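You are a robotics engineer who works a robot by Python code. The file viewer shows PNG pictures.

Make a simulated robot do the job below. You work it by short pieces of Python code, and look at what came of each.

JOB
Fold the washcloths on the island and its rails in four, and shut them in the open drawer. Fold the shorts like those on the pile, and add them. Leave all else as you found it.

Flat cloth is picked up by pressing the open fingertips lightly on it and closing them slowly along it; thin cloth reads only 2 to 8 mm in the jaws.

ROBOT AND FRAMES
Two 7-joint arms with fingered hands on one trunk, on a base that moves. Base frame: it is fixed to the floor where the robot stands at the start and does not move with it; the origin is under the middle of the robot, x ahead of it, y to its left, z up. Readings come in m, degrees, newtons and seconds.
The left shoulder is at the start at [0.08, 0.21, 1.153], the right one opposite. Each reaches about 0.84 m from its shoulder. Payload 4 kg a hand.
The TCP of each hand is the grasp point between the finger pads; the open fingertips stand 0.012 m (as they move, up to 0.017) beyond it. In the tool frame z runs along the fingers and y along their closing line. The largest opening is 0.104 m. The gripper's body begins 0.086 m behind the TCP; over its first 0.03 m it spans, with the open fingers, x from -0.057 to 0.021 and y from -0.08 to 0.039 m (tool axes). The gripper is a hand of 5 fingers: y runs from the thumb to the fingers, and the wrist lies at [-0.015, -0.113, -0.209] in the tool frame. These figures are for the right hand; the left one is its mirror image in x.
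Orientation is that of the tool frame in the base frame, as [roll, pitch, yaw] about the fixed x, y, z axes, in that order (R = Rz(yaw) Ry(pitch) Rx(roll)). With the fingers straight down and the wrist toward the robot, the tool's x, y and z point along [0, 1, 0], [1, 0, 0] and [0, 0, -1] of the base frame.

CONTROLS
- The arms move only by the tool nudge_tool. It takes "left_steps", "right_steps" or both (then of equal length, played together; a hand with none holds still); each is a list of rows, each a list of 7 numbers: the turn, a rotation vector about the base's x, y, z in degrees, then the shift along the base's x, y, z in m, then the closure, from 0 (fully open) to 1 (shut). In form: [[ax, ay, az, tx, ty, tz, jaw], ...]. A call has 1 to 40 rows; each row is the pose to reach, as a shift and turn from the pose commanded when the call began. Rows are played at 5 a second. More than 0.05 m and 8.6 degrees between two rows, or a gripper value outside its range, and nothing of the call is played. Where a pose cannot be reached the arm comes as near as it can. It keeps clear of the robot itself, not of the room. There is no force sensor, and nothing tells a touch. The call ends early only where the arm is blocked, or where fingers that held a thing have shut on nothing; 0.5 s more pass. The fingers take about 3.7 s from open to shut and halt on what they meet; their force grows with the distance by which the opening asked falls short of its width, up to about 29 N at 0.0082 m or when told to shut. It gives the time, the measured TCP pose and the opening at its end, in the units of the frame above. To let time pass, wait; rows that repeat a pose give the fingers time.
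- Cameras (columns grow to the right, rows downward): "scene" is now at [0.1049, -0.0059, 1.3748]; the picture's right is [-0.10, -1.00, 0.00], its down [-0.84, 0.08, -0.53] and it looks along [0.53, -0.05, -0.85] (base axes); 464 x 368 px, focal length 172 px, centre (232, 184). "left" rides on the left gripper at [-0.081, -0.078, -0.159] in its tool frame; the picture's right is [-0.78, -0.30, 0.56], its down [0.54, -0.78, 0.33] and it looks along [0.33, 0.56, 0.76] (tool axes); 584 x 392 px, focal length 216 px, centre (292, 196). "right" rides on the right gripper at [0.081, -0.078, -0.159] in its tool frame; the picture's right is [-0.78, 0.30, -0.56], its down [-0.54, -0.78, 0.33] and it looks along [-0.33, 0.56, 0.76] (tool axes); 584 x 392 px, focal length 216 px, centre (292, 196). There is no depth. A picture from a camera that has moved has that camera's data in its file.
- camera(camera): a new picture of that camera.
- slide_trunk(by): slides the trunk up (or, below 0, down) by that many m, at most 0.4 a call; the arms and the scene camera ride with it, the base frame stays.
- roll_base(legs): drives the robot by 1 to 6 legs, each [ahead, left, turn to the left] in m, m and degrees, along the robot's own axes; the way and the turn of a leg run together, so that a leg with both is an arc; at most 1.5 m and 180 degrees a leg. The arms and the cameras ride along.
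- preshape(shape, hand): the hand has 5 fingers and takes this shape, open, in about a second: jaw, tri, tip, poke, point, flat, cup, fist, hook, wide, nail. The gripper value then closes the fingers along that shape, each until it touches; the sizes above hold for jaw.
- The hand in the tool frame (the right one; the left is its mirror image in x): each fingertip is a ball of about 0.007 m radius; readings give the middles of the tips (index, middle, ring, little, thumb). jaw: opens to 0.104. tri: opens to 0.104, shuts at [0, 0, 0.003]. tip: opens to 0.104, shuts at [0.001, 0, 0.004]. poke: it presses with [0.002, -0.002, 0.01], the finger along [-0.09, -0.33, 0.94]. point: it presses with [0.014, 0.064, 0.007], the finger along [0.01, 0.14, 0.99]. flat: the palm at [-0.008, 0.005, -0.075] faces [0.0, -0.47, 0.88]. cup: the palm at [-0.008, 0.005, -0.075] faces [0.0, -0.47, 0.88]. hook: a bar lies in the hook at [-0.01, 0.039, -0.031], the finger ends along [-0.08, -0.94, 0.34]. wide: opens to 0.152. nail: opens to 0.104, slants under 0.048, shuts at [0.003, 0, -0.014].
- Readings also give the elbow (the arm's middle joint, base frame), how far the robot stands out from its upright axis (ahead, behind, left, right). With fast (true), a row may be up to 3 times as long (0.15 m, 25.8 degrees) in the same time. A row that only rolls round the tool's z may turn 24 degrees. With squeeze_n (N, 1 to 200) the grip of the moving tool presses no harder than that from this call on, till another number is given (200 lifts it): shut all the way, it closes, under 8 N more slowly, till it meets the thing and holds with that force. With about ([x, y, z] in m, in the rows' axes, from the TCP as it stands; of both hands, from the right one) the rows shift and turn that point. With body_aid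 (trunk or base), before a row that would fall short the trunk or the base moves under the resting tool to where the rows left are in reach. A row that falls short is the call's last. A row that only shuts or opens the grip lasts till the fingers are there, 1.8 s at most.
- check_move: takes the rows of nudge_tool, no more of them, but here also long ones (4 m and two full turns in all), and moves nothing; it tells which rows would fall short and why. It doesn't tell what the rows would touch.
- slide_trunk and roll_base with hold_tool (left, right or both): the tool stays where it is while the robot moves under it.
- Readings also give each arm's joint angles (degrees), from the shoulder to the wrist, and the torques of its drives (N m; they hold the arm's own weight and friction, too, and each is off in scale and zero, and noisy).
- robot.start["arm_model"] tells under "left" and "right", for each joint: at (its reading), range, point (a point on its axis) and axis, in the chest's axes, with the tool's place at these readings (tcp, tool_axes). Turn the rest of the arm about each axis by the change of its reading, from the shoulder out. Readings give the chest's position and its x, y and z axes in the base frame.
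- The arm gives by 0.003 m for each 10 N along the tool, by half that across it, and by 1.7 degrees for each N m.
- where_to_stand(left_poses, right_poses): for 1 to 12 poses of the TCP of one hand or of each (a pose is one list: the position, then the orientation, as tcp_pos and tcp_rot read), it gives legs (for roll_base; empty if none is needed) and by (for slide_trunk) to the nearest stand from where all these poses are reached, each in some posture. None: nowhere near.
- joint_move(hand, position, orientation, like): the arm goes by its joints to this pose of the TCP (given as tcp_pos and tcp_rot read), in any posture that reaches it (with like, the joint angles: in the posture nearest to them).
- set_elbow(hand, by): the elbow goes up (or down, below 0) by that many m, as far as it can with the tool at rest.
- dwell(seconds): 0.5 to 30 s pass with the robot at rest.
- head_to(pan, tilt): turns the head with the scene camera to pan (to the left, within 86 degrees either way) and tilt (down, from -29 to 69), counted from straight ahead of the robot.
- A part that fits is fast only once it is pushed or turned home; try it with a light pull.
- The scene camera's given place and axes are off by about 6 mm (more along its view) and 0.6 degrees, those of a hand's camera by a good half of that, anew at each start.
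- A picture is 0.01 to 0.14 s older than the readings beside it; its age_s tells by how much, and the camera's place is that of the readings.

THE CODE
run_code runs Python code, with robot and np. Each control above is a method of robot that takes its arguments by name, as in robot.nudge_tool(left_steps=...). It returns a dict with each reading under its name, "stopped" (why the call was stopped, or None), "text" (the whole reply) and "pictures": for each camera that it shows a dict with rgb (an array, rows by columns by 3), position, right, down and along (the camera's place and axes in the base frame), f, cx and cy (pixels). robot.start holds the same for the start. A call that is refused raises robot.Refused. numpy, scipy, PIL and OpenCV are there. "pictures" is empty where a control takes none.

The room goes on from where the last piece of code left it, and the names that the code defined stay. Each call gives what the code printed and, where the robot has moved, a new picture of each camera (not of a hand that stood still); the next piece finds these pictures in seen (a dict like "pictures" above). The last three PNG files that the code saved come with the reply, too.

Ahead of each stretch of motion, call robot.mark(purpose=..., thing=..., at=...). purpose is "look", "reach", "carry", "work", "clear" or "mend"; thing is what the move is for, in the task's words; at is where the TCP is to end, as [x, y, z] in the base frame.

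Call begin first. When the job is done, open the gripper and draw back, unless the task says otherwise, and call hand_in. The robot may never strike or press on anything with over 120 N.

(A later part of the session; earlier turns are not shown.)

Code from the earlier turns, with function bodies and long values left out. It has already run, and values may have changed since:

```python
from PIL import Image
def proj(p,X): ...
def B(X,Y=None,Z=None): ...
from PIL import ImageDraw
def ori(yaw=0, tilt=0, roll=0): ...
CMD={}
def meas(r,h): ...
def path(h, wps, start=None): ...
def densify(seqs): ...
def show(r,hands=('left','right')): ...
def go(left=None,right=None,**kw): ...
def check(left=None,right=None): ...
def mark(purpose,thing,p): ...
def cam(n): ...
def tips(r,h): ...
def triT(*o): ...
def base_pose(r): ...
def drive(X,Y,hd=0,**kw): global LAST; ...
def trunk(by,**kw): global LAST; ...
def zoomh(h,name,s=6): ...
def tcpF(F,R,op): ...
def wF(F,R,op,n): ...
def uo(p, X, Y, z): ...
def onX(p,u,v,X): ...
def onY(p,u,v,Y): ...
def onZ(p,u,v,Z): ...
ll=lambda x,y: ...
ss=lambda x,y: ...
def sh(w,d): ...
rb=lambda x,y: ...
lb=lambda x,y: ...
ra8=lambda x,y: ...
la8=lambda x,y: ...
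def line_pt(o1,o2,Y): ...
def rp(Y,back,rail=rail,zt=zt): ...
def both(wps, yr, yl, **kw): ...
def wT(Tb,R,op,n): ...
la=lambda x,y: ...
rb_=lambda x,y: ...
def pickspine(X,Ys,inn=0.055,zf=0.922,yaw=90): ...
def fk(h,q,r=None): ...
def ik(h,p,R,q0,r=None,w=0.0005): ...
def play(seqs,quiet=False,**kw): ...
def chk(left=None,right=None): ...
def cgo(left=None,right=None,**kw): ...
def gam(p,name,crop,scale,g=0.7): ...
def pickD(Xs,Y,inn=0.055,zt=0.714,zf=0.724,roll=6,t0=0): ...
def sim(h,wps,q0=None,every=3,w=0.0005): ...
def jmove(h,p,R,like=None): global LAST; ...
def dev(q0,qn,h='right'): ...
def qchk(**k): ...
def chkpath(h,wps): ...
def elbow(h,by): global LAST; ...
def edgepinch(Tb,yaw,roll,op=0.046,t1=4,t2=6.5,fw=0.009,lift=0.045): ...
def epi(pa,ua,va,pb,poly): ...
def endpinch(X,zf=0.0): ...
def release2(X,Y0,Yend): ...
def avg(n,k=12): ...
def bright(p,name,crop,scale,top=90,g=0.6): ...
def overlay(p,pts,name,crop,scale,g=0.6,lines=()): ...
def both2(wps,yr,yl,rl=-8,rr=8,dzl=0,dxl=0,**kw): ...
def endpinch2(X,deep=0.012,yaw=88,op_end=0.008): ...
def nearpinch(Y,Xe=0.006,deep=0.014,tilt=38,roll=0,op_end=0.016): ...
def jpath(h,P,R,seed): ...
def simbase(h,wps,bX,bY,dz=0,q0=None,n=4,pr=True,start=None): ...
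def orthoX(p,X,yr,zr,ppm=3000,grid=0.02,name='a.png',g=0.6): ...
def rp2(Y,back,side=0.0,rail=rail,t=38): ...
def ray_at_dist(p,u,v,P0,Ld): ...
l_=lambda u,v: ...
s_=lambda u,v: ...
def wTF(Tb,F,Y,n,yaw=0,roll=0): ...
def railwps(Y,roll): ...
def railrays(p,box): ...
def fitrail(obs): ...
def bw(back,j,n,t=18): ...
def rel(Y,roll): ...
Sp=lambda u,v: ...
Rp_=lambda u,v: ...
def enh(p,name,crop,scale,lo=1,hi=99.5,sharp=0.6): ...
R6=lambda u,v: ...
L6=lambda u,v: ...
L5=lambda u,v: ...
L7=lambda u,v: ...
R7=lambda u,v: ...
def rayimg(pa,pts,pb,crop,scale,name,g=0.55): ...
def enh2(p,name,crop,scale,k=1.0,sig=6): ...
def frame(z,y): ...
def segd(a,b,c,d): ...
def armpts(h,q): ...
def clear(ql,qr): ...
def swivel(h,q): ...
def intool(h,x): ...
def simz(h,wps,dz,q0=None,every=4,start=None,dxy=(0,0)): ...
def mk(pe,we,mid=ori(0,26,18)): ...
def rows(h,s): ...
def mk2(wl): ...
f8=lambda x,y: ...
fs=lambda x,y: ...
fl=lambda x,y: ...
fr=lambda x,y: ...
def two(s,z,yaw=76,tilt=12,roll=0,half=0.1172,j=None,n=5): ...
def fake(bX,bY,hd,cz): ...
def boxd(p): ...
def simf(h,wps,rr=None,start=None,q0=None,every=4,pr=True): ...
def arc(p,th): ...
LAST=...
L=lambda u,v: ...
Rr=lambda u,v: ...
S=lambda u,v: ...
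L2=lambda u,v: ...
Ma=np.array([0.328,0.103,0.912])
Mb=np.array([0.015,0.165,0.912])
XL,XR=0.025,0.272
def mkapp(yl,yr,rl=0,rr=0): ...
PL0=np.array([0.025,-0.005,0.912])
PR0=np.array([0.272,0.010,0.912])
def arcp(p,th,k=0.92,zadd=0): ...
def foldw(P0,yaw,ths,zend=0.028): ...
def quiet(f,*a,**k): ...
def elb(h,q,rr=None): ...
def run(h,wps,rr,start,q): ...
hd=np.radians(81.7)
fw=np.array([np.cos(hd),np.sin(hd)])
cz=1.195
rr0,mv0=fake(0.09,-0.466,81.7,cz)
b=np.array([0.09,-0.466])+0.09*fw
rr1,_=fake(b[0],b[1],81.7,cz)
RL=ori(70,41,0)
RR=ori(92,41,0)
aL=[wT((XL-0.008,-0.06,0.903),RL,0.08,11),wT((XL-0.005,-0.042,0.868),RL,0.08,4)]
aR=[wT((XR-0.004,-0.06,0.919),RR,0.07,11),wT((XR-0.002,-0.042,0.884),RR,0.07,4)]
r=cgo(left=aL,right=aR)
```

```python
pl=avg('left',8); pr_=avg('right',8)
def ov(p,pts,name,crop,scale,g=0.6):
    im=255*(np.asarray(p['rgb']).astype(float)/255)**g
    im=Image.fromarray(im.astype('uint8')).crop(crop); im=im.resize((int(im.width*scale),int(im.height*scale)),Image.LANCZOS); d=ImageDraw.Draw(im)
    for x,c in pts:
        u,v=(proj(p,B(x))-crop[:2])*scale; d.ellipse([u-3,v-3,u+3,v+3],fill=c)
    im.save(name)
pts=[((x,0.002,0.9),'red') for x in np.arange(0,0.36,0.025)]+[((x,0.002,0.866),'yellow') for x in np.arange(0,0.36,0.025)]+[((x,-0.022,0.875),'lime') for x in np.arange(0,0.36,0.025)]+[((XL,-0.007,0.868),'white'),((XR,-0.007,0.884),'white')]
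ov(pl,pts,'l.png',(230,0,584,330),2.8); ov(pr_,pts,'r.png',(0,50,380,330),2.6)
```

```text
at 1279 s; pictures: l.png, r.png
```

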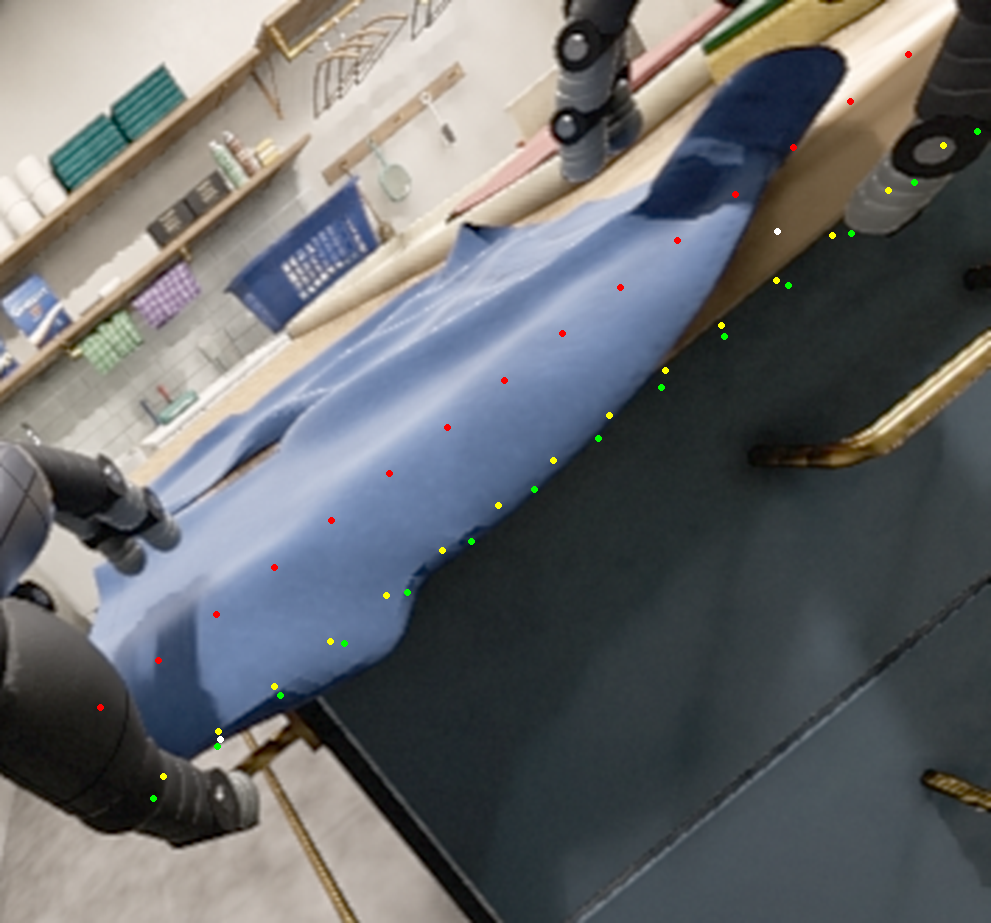

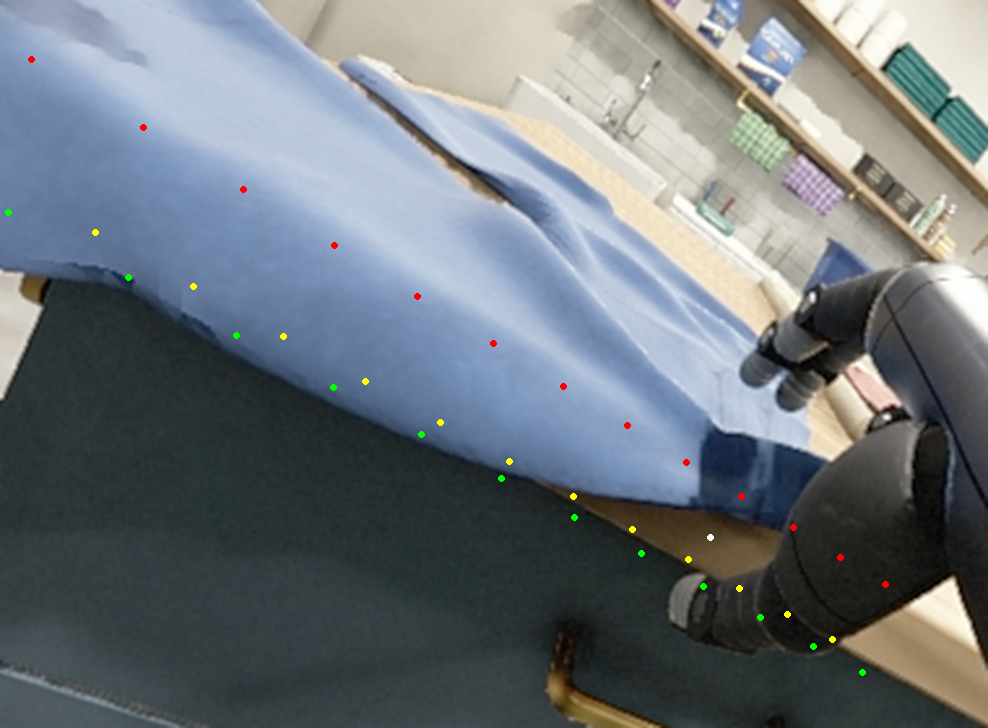

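```python
aL=[wT((XL-0.003,-0.03,0.858),RL,0.092,3),wT((XL,-0.008,0.858),RL,0.092,3),wT((XL,-0.018,0.871),RL,0.08,3),wT((XL,-0.023,0.888),RL,0.062,4),wT((XL,-0.012,0.897),RL,0.05,3),wT((XL,-0.005,0.905),RL,0.04,2)]
aR=[wT((XR-0.001,-0.03,0.884),RR,0.07,3),wT((XR,-0.009,0.884),RR,0.07,3),wT((XR,-0.0065,0.897),RR,0.062,3),wT((XR,-0.003,0.909),RR,0.052,4),wT((XR,0.004,0.910),RR,0.046,3),wT((XR,0.008,0.910),RR,0.04,2)]
r=cgo(left=aL,right=aR); show(r)
pl=avg('left',6); pr_=avg('right',6)
gam(pl,'l.png',(200,60,450,330),3.2,0.6); gam(pr_,'r.png',(150,100,400,330),3.4,0.6)
```

```text
left T [0.0308 0.0089 0.9249] err mm [-0.5 -3.4 -0.1] rot err [ 0.1 -0.  -0.1] open 0.04 q [ 28. -22. -26. 123.  26. -30. -36.] elbow [-0.07 -0.48  0.92]
right T [0.2704 0.0212 0.9327] err mm [-0.9 -5.2  2.7] rot err [-0.5 -0.  -0.1] open 0.0485 q [  79.   31. -114.  116.  -27.  -41.   56.] elbow [ 0.47 -0.43  0.94]
left T [0.0308 0.0089 0.9249] err mm [-0.5 -3.4 -0.1] rot err [ 0.1 -0.  -0.1] open 0.04 q [ 28. -22. -26. 123.  26. -30. -36.] elbow [-0.07 -0.48  0.92]
right T [0.2704 0.0212 0.9327] err mm [-0.9 -5.2  2.7] rot err [-0.5 -0.  -0.1] open 0.0485 q [  79.   31. -114.  116.  -27.  -41.   56.] elbow [ 0.47 -0.43  0.94]
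at 1287 s; pictures: scene, right, left, l.png, r.png
```

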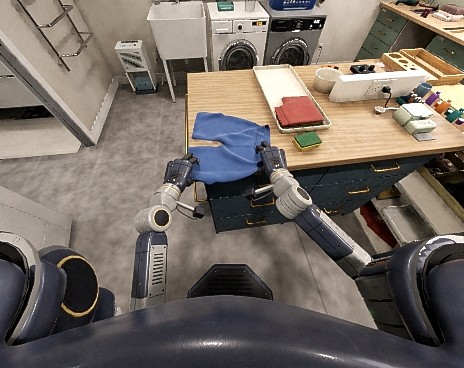

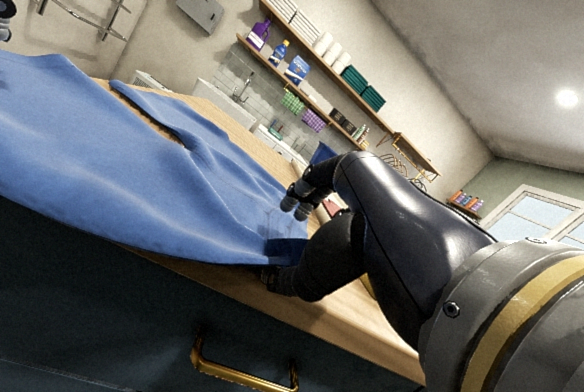

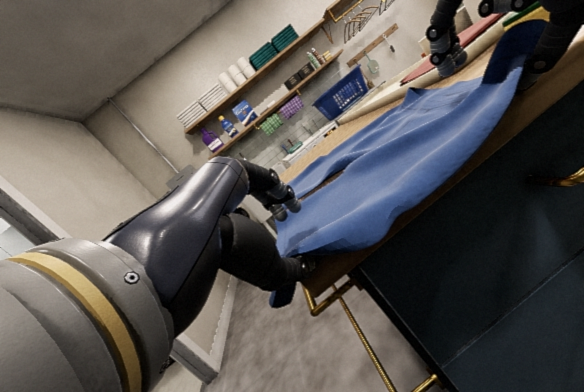

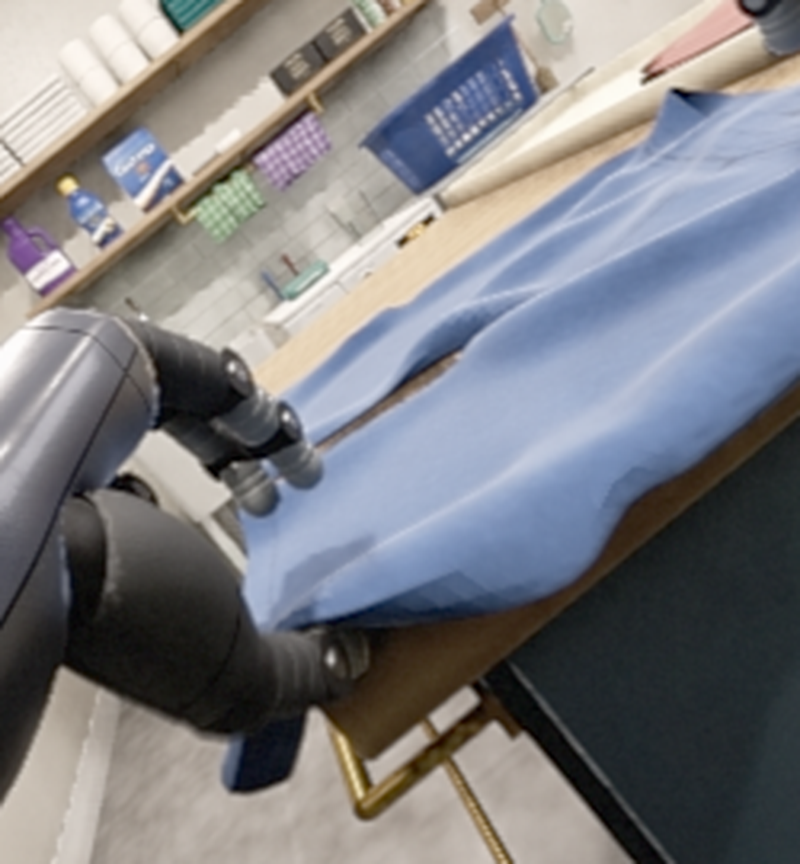

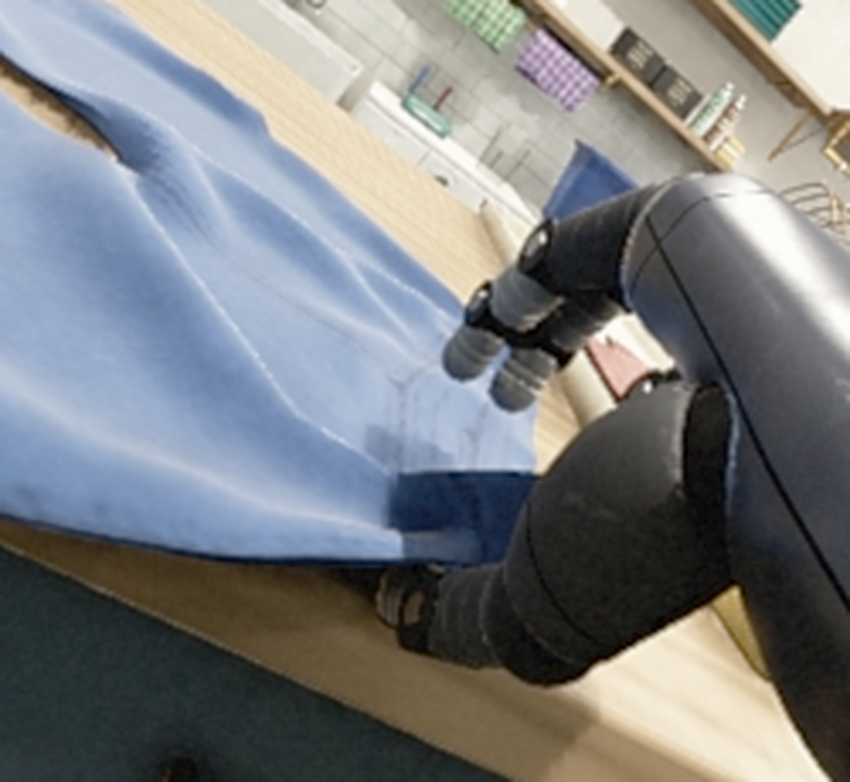

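```python
for h in ('left','right'): print(tips(r,h).round(4)[[0,1,4]], np.array(r[h+'_fingertips'])[[0,1,4]])
print(base_pose(r))
pts=[((x,0.002,0.9),'red') for x in np.arange(0,0.36,0.025)]+[((x,0.002,0.866),'yellow') for x in np.arange(0,0.36,0.025)]+[(tips(r,h)[i],'white') for h in ('left','right') for i in (0,1,4)]
ov(pl,pts,'l.png',(230,0,584,330),2.8); ov(pr_,pts,'r.png',(0,50,380,330),2.6)
```

```text
[[ 0.0451  0.0251  0.9388]
 [ 0.0296  0.0315  0.9394]
 [ 0.026  -0.0089  0.9048]] [[-0.0078  0.0243  0.0028]
 [ 0.0089  0.0252  0.0028]
 [-0.0016 -0.027   0.0031]]
[[ 0.2604  0.0434  0.9483]
 [ 0.2782  0.0444  0.9476]
 [ 0.2721 -0.0049  0.9055]] [[ 0.0093  0.0273  0.0028]
 [-0.0086  0.0271  0.0036]
 [-0.0008 -0.0375  0.0037]]
[ 0.0898 -0.4663 81.7   ]
at 1287 s; pictures: l.png, r.png
```

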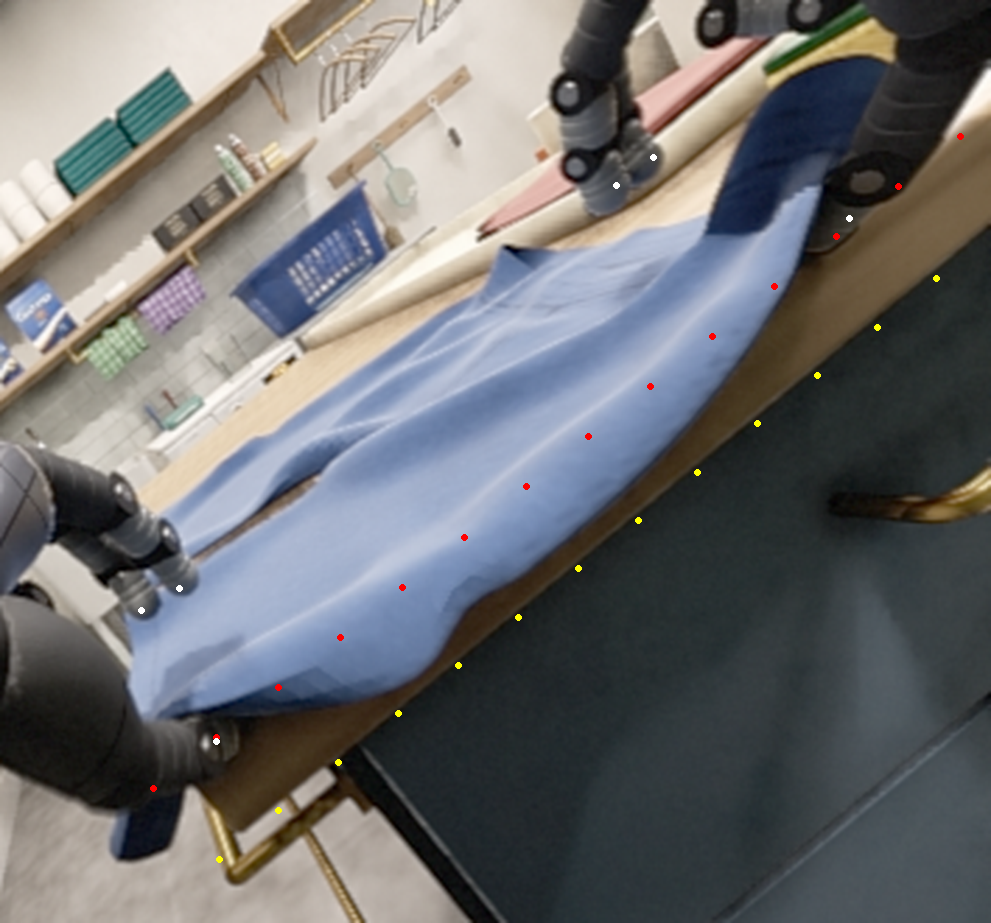

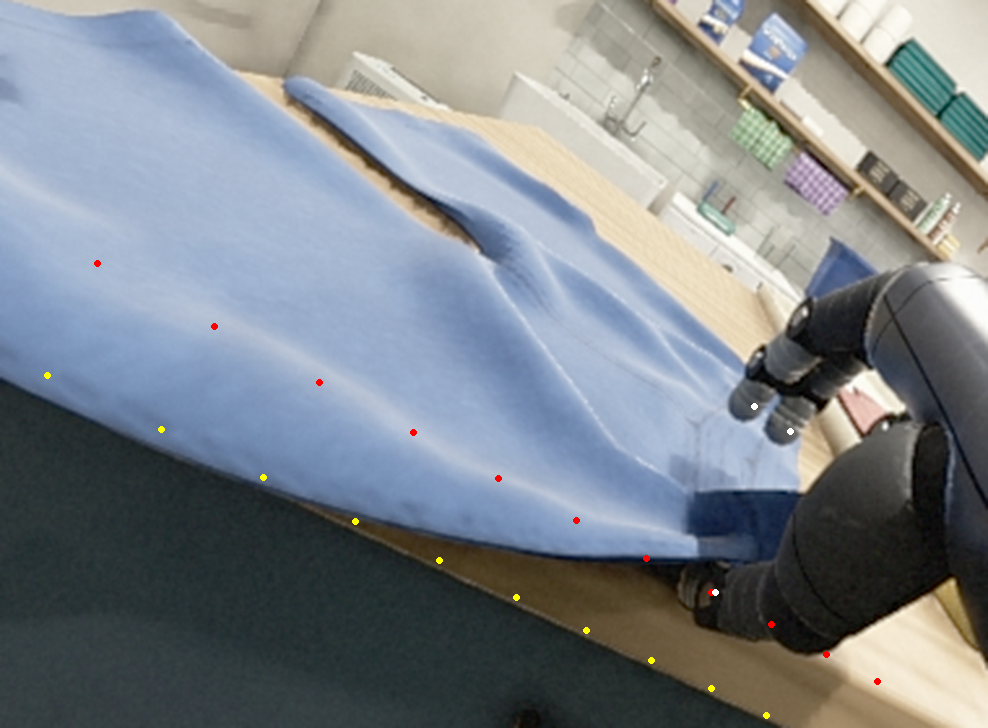

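```python
aL=[wT((XL,-0.008,0.909),RL,0.04,3),wT((XL,-0.005,0.910),RL,0.036,3),wT((XL,-0.005,0.910),RL,0.026,3)]
aR=[wT((XR,-0.003,0.914),RR,0.044,3),wT((XR,0.008,0.912),RR,0.04,3),wT((XR,0.009,0.912),RR,0.03,3)]
r=cgo(left=aL,right=aR); show(r)
for h in ('left','right'): print(tips(r,h).round(4)[[0,1,4]])
pl=avg('left',6); pr_=avg('right',6)
gam(pl,'l.png',(200,0,584,330),2.6,0.6); gam(pr_,'r.png',(150,100,400,330),3.4,0.6)
```

```text
left T [0.0296 0.0067 0.9248] err mm [ 0.1 -0.7 -0.6] rot err [ 0.1  0.1 -0. ] open 0.0278 q [ 27. -24. -25. 124.  27. -29. -37.] elbow [-0.07 -0.49  0.93]
right T [0.2718 0.0239 0.9284] err mm [ 0.3  0.3 -0.3] rot err [ 0.1 -0.1 -0.1] open 0.0285 q [  81.   30. -116.  116.  -29.  -40.   57.] elbow [ 0.47 -0.43  0.94]
left T [0.0296 0.0067 0.9248] err mm [ 0.1 -0.7 -0.6] rot err [ 0.1  0.1 -0. ] open 0.0278 q [ 27. -24. -25. 124.  27. -29. -37.] elbow [-0.07 -0.49  0.93]
right T [0.2718 0.0239 0.9284] err mm [ 0.3  0.3 -0.3] rot err [ 0.1 -0.1 -0.1] open 0.0285 q [  81.   30. -116.  116.  -29.  -40.   57.] elbow [ 0.47 -0.43  0.94]
[[ 0.0436  0.0191  0.9354]
 [ 0.0272  0.0259  0.9367]
 [ 0.0254 -0.0043  0.911 ]]
[[0.2631 0.0413 0.939 ]
 [0.2796 0.0425 0.9401]
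 [0.2712 0.0123 0.9155]]
at 1292 s; pictures: scene, right, left, l.png, r.png
```

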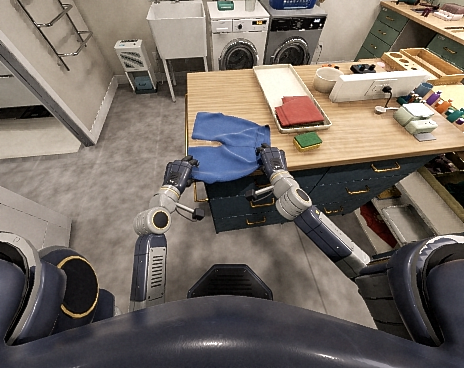

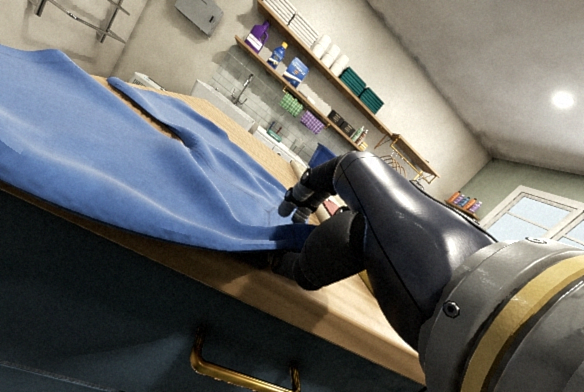

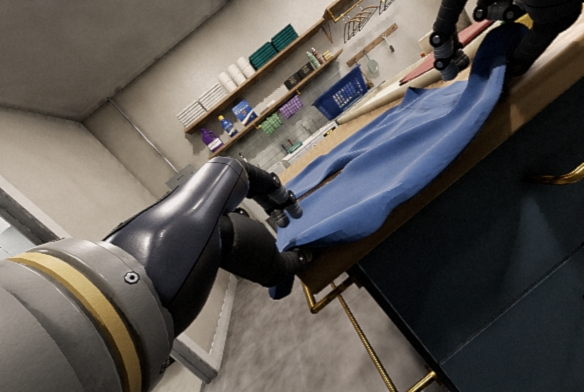

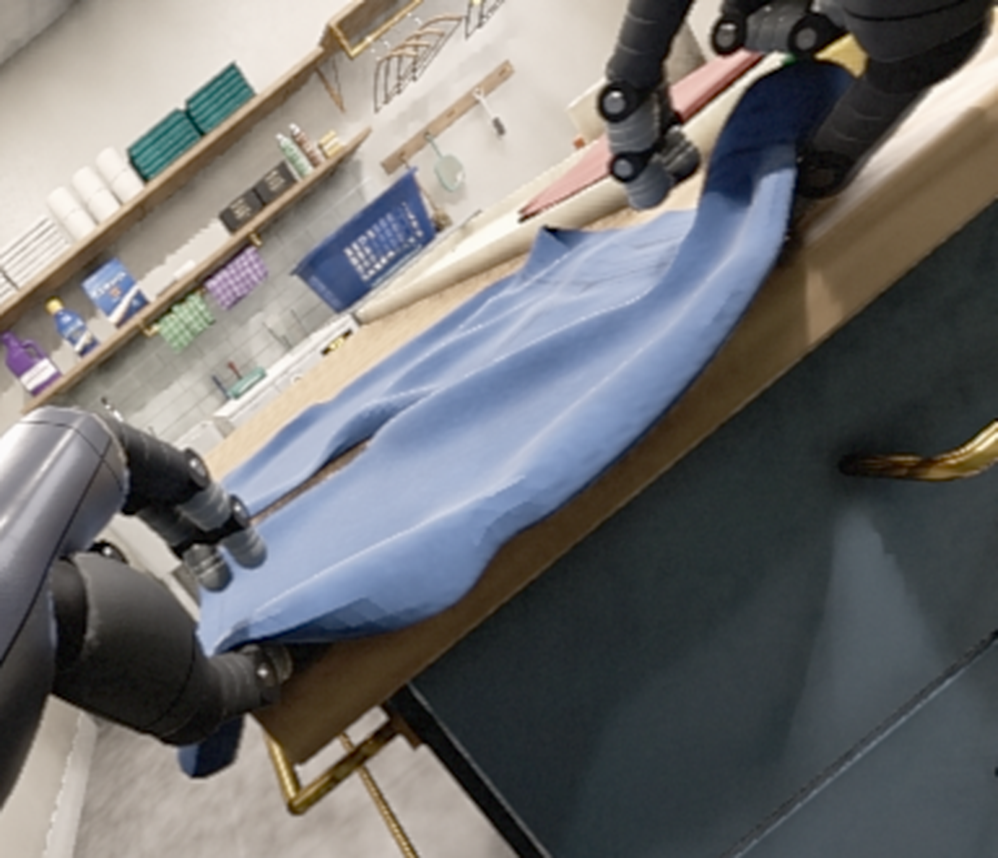

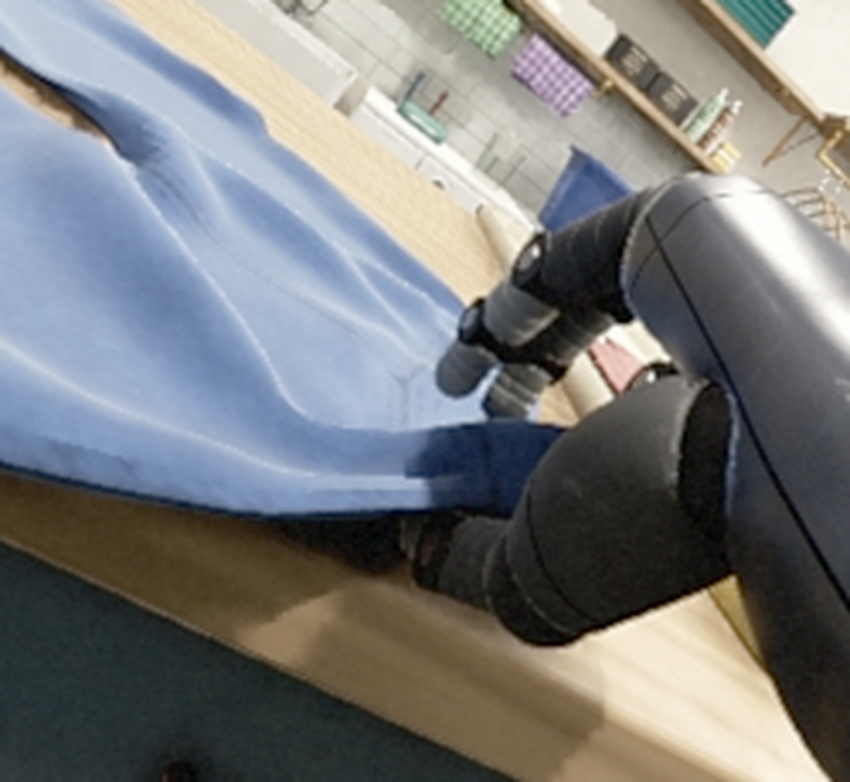

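```python
wl=wT((XL,-0.004,0.910),RL,0.007,5); wr=wT((XR,0.013,0.912),RR,0.008,5)
r=cgo(left=[wl,(wl[0]+[0,0,0.0005],RL,1,2),(None,None,1,2)],right=[wr,(wr[0]+[0,0,0.0005],RR,1,2),(None,None,1,2)]); show(r)
pl=avg('left',6); pr_=avg('right',6)
gam(pl,'l.png',(200,0,584,330),2.6,0.6); gam(pr_,'r.png',(150,100,400,330),3.4,0.6)
```

```text
left T [0.0269 0.0011 0.9196] err mm [-0.1 -0.4 -0.1] rot err [ 0.1  0.1 -0. ] open 0.0063 q [ 25. -25. -22. 124.  30. -28. -40.] elbow [-0.07 -0.5   0.93]
right T [0.2721 0.0195 0.9214] err mm [ 0.3  0.2 -0.6] rot err [ 0.1 -0.1 -0.1] open 0.0085 q [  84.   30. -118.  116.  -31.  -38.   59.] elbow [ 0.47 -0.44  0.94]
left T [0.0269 0.0011 0.9196] err mm [-0.1 -0.4 -0.1] rot err [ 0.1  0.1 -0. ] open 0.0063 q [ 25. -25. -22. 124.  30. -28. -40.] elbow [-0.07 -0.5   0.93]
right T [0.2721 0.0195 0.9214] err mm [ 0.3  0.2 -0.6] rot err [ 0.1 -0.1 -0.1] open 0.0085 q [  84.   30. -118.  116.  -31.  -38.   59.] elbow [ 0.47 -0.44  0.94]
at 1295 s; pictures: scene, right, left, l.png, r.png
```

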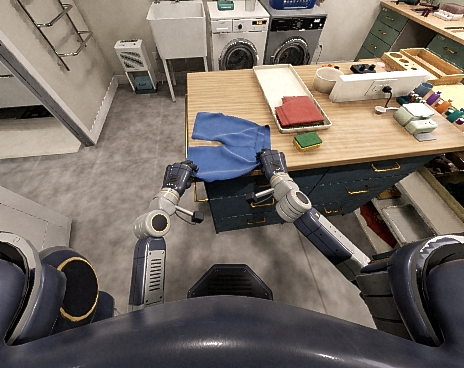

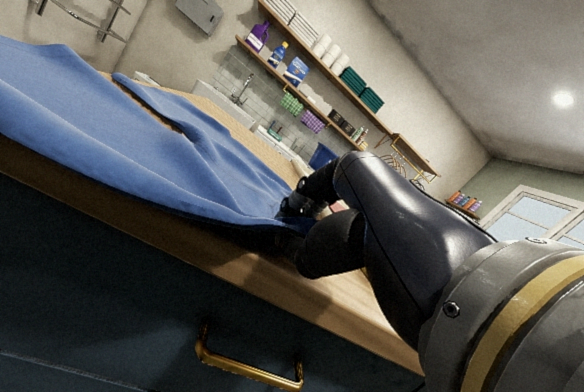

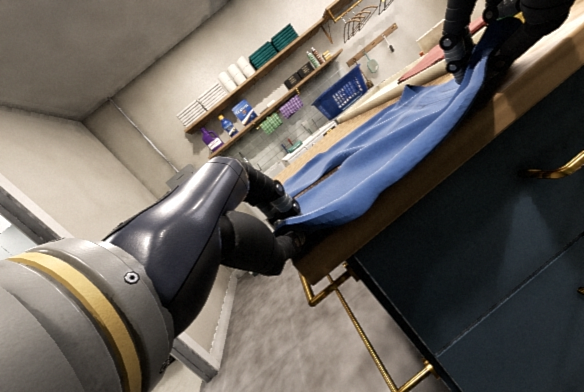

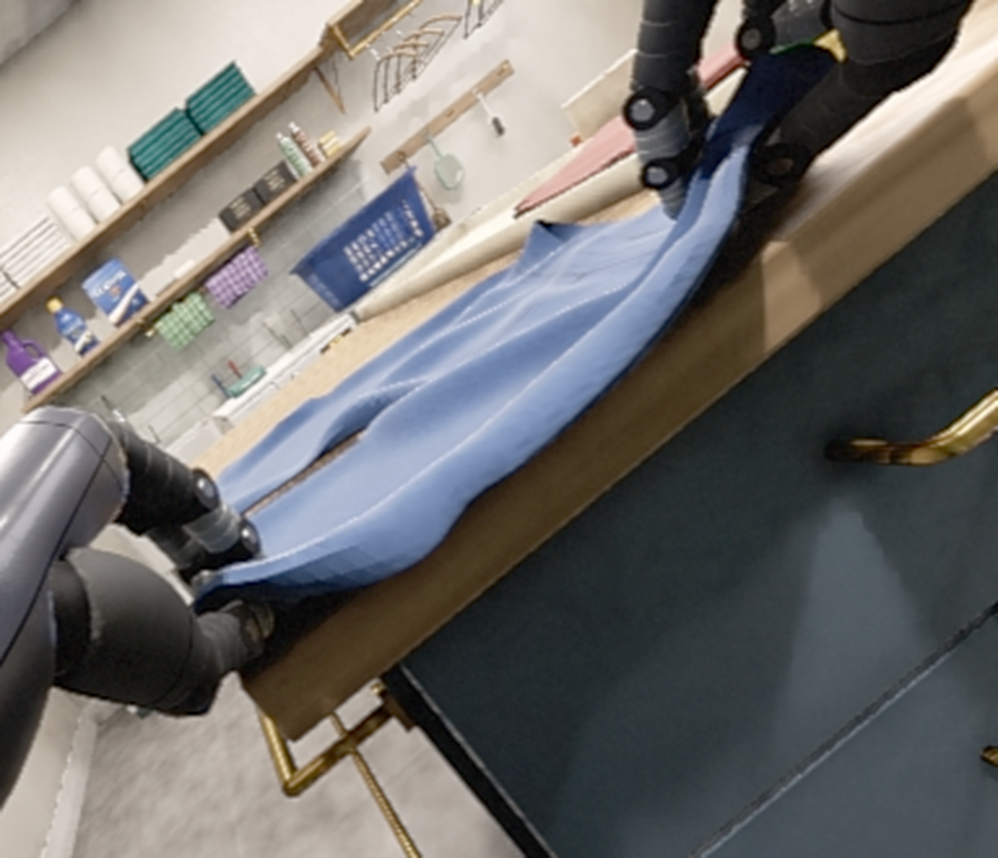

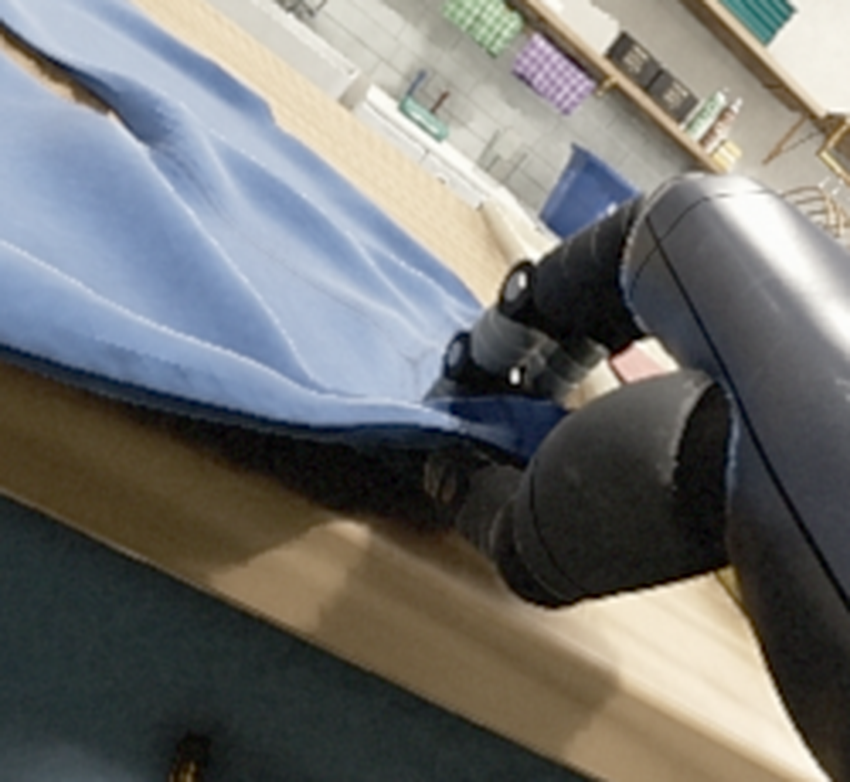

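```python
PL0=np.array([0.027,-0.002,0.912]);PR0=np.array([0.272,0.013,0.912])
mark('work','shorts',(0.2,0.27,0.945))
wL=foldw(PL0,(70,66),[(25,5),(50,4),(74,4)]); wR=foldw(PR0,(92,96),[(25,5),(46,4),(63,4)])
print([w[0].round(3) for w in wL],[w[0].round(3) for w in wR])
simf('left',wL);simf('right',wR)
r=cgo(left=wL,right=wR); show(r)
```

```text
[array([0.03 , 0.013, 0.975]), array([0.038, 0.055, 1.028]), array([0.05 , 0.113, 1.06 ])] [array([0.274, 0.022, 0.951]), array([0.278, 0.043, 0.979]), array([0.283, 0.066, 0.997])]
3 [0.03 0.01 0.96] [ 32. -15. -33. 129.  13. -45. -21.] 0.0 elb(chest) [-0.01  0.17 -0.28] clr 0.255
7 [0.04 0.04 1.02] [ 29.  12. -37. 128.   8. -69.   3.] 0.0 elb(chest) [ 0.11  0.24 -0.3 ] clr 0.267
11 [0.05 0.11 1.06] [ 21.  38. -32. 113.  16. -81.  11.] 0.0 elb(chest) [ 0.23  0.28 -0.25] clr 0.233
12 [0.05 0.11 1.06] [ 21.  41. -32. 111.  17. -82.  12.] 0.0 elb(chest) [ 0.24  0.28 -0.24] clr 0.228
left min arm-to-island 0.228 row 12 ikerr 0.0
3 [0.27 0.02 0.94] [  73.   35. -107.  119.  -17.  -47.   52.] 0.0 elb(chest) [ 0.11 -0.38 -0.24] clr 0.241
7 [0.28 0.04 0.97] [ 60.  43. -93. 119.  -2. -57.  49.] 0.0 elb(chest) [ 0.16 -0.4  -0.22] clr 0.254
11 [0.28 0.06 1.  ] [ 50.  53. -82. 114.  12. -62.  47.] 0.0 elb(chest) [ 0.21 -0.41 -0.18] clr 0.262
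12 [0.28 0.07 1.  ] [ 49.  54. -81. 113.  14. -63.  47.] 0.0 elb(chest) [ 0.22 -0.41 -0.18] clr 0.265
right min arm-to-island 0.23 row 0 ikerr 0.0
left T [0.0496 0.1122 1.059 ] err mm [-0.2 -0.5 -0.5] rot err [0.1 0.2 0.2] open 0.004 q [ 24.  42. -37. 112.  18. -82.  15.] elbow [-0.17 -0.18  0.96]
right T [0.2824 0.0667 0.9964] err mm [-0.1  0.6 -0.3] rot err [ 0.1  0.1 -0.1] open 0.0085 q [ 49.  52. -80. 114.  14. -63.  45.] elbow [ 0.52 -0.31  1.01]
left T [0.0496 0.1122 1.059 ] err mm [-0.2 -0.5 -0.5] rot err [0.1 0.2 0.2] open 0.004 q [ 24.  42. -37. 112.  18. -82.  15.] elbow [-0.17 -0.18  0.96]
right T [0.2824 0.0667 0.9964] err mm [-0.1  0.6 -0.3] rot err [ 0.1  0.1 -0.1] open 0.0085 q [ 49.  52. -80. 114.  14. -63.  45.] elbow [ 0.52 -0.31  1.01]
at 1298 s; pictures: scene, right, left
```

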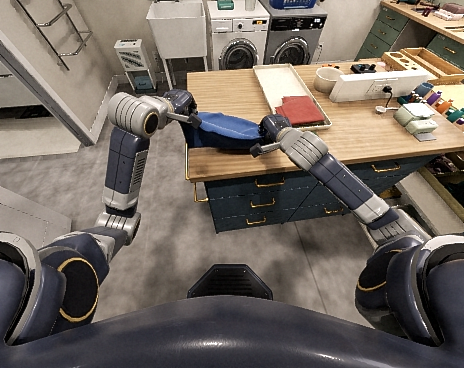

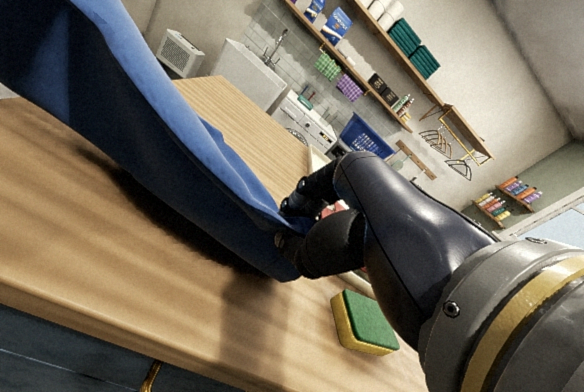

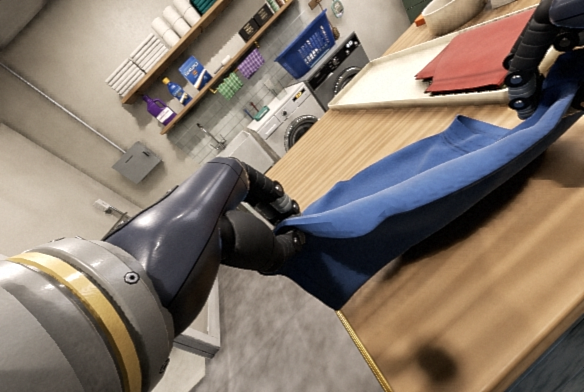

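```python
bp=base_pose(LAST); drive(bp[0]+0.09*fw[0],bp[1]+0.09*fw[1],bp[2])
for h in ('left','right'): CMD[h]=(CMD[h][0],CMD[h][1],1.0)
show(LAST)
```

```text
base [ 0.102 -0.377 81.7  ] None
left T [0.0618 0.1999 1.0593] err mm [0. 0. 0.] rot err [0. 0. 0.] open 0.004 q [ 24.  42. -37. 112.  18. -82.  15.] elbow [-0.16 -0.09  0.96]
right T [0.2946 0.1547 0.9967] err mm [0. 0. 0.] rot err [0. 0. 0.] open 0.0085 q [ 49.  52. -80. 114.  14. -63.  45.] elbow [ 0.53 -0.22  1.01]
at 1301 s; pictures: scene, right, left
```

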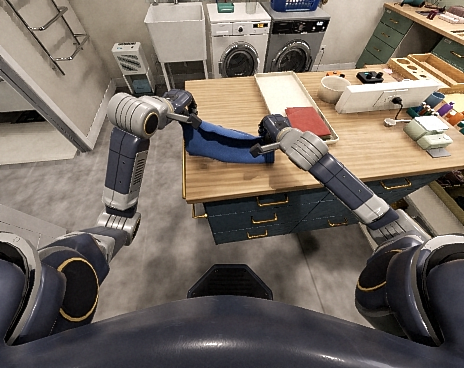

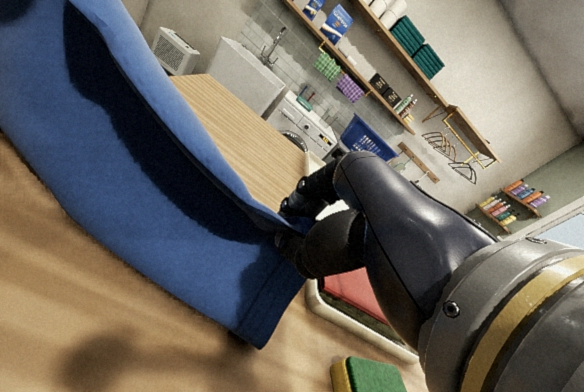

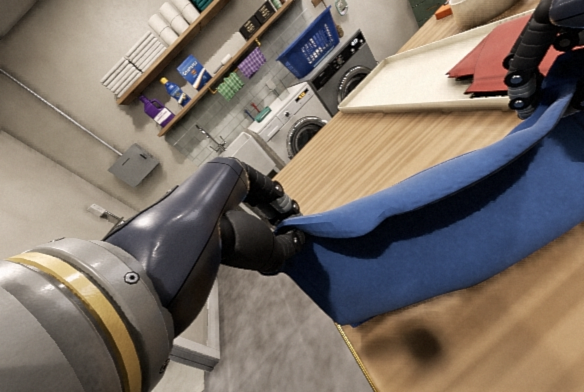

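```python
pl=avg('left',6); pr_=avg('right',6); ps=avg('scene',6)
outl=[(0.352,0.222,0.925),(0.318,0.226,0.915),(0.27,0.275,0.91),(0.2,0.31,0.91),(0.15,0.34,0.91),(0.045,0.36,0.91),(0.02,0.19,0.91)]
pts=[(x,'red') for x in outl]+[(Ma+(Mb-Ma)*t,'yellow') for t in np.linspace(0,1,7)]
ov(pl,pts,'l.png',(200,0,584,392),2.4,0.7); ov(pr_,pts,'r.png',(0,0,400,392),2.4,0.7); ov(ps,pts,'s.png',(150,70,340,200),5,0.8)
```

```text
at 1301 s; pictures: l.png, r.png, s.png
```

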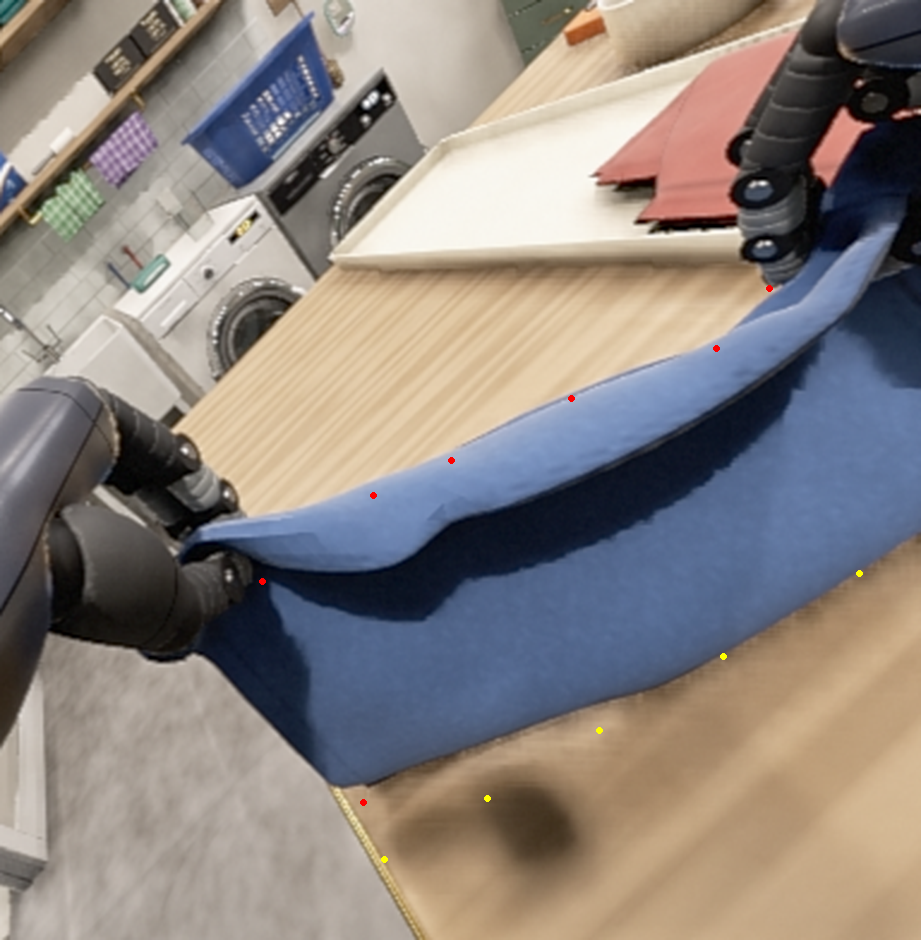

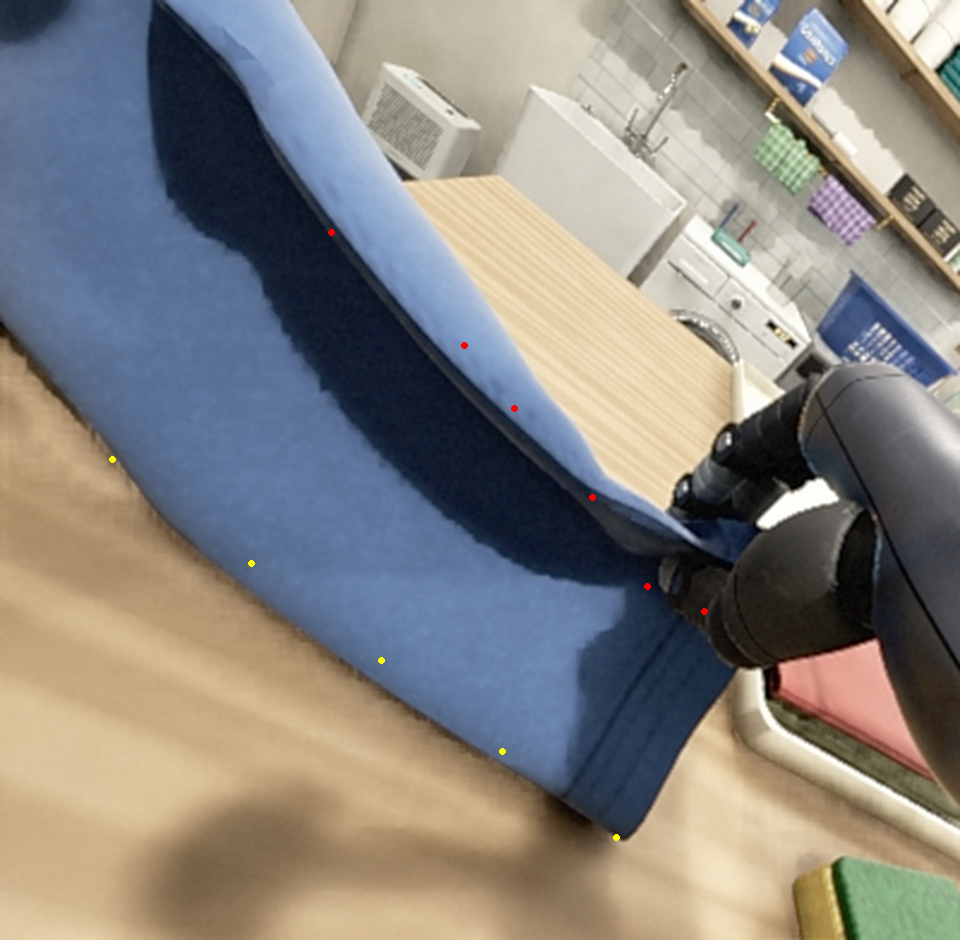

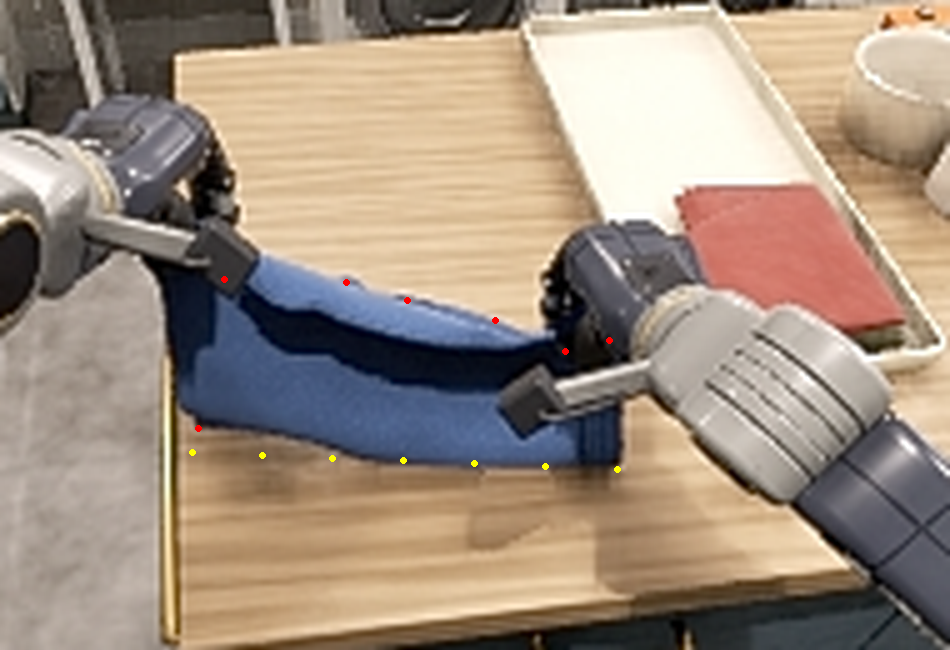

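```python
wL=[(arcp(PL0,132,0.92,0.012)-[0.001,0.004,0],ori(68,-4,0),1,6),(arcp(PL0,157,0.92,0.016)-[0.002,0.010,0],ori(68,-19,0),1,4),((0.087,0.300,0.943),ori(68,-19,0),1,5)]
wR=[(arcp(PR0,135,0.92,0.016)-[0.001,0.004,0],ori(92,-4,0),1,6),(arcp(PR0,157,0.92,0.022)-[0.002,0.008,0],ori(90,-22,0),1,4),((0.308,0.196,0.950),ori(90,-24,0),1,5)]
print([np.round(w[0],3) for w in wL],[np.round(w[0],3) for w in wR])
ql=simf('left',wL);qr=simf('right',wR); print(clear(ql,qr).min(),chk(wL,wR))
```

```text
[array([0.078, 0.258, 1.034]), array([0.085, 0.292, 0.986]), array([0.087, 0.3  , 0.943])] [array([0.304, 0.175, 0.993]), array([0.307, 0.192, 0.97 ]), array([0.308, 0.196, 0.95 ])]
3 [0.07 0.24 1.05] [ 16.  58. -34.  89.  27. -93.  15.] 0.0 elb(chest) [ 0.31  0.29 -0.17] clr 0.188
7 [0.08 0.28 1.01] [  8.  71. -33.  57.  32. -94.   9.] 0.0 elb(chest) [ 0.35  0.26 -0.11] clr 0.208
11 [0.09 0.3  0.96] [  3.  75. -34.  38.  33. -88.   4.] 0.0 elb(chest) [ 0.36  0.23 -0.09] clr 0.214
14 [0.09 0.3  0.94] [  3.  73. -34.  36.  32. -85.   3.] 0.0 elb(chest) [ 0.36  0.23 -0.1 ] clr 0.207
left min arm-to-island 0.185 row 1 ikerr 0.0
3 [0.3  0.17 0.99] [ 37.  66. -69.  99.  40. -79.  39.] 0.0 elb(chest) [ 0.28 -0.39 -0.13] clr 0.224
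7 [0.31 0.18 0.98] [ 25.  74. -65.  75.  54. -89.  31.] 0.0 elb(chest) [ 0.33 -0.35 -0.09] clr 0.229
11 [0.31 0.19 0.96] [ 18.  76. -65.  60.  58. -91.  26.] 0.0 elb(chest) [ 0.35 -0.32 -0.08] clr 0.229
14 [0.31 0.2  0.95] [ 18.  76. -65.  58.  59. -91.  25.] 0.0 elb(chest) [ 0.35 -0.32 -0.08] clr 0.227
right min arm-to-island 0.217 row 0 ikerr 0.0
0.09 True
at 1301 s; pictures: scene
```

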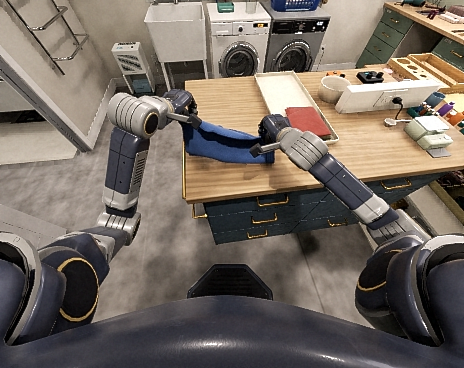

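```python
r=go(left=wL,right=wR); show(r)
pl=avg('left',6); pr_=avg('right',6); ps=avg('scene',6)
ov(pl,pts,'l.png',(200,0,584,392),2.4,0.7); ov(pr_,pts,'r.png',(0,0,400,392),2.4,0.7); ov(ps,pts,'s.png',(150,70,340,200),5,0.8)
```

```text
left T [0.0872 0.301  0.9423] err mm [ 0.2  1.  -0.7] rot err [ 0.2 -0.1 -0.1] open 0.004 q [  3.  72. -33.  38.  31. -86.   4.] elbow [-0.08  0.01  1.09]
right T [0.3077 0.1966 0.9498] err mm [-0.3  0.6 -0.2] rot err [-0.2 -0.   0.1] open 0.0085 q [ 18.  76. -65.  59.  58. -91.  25.] elbow [ 0.47 -0.08  1.11]
left T [0.0872 0.301  0.9423] err mm [ 0.2  1.  -0.7] rot err [ 0.2 -0.1 -0.1] open 0.004 q [  3.  72. -33.  38.  31. -86.   4.] elbow [-0.08  0.01  1.09]
right T [0.3077 0.1966 0.9498] err mm [-0.3  0.6 -0.2] rot err [-0.2 -0.   0.1] open 0.0085 q [ 18.  76. -65.  59.  58. -91.  25.] elbow [ 0.47 -0.08  1.11]
at 1305 s; pictures: scene, right, left, l.png, r.png, s.png
```

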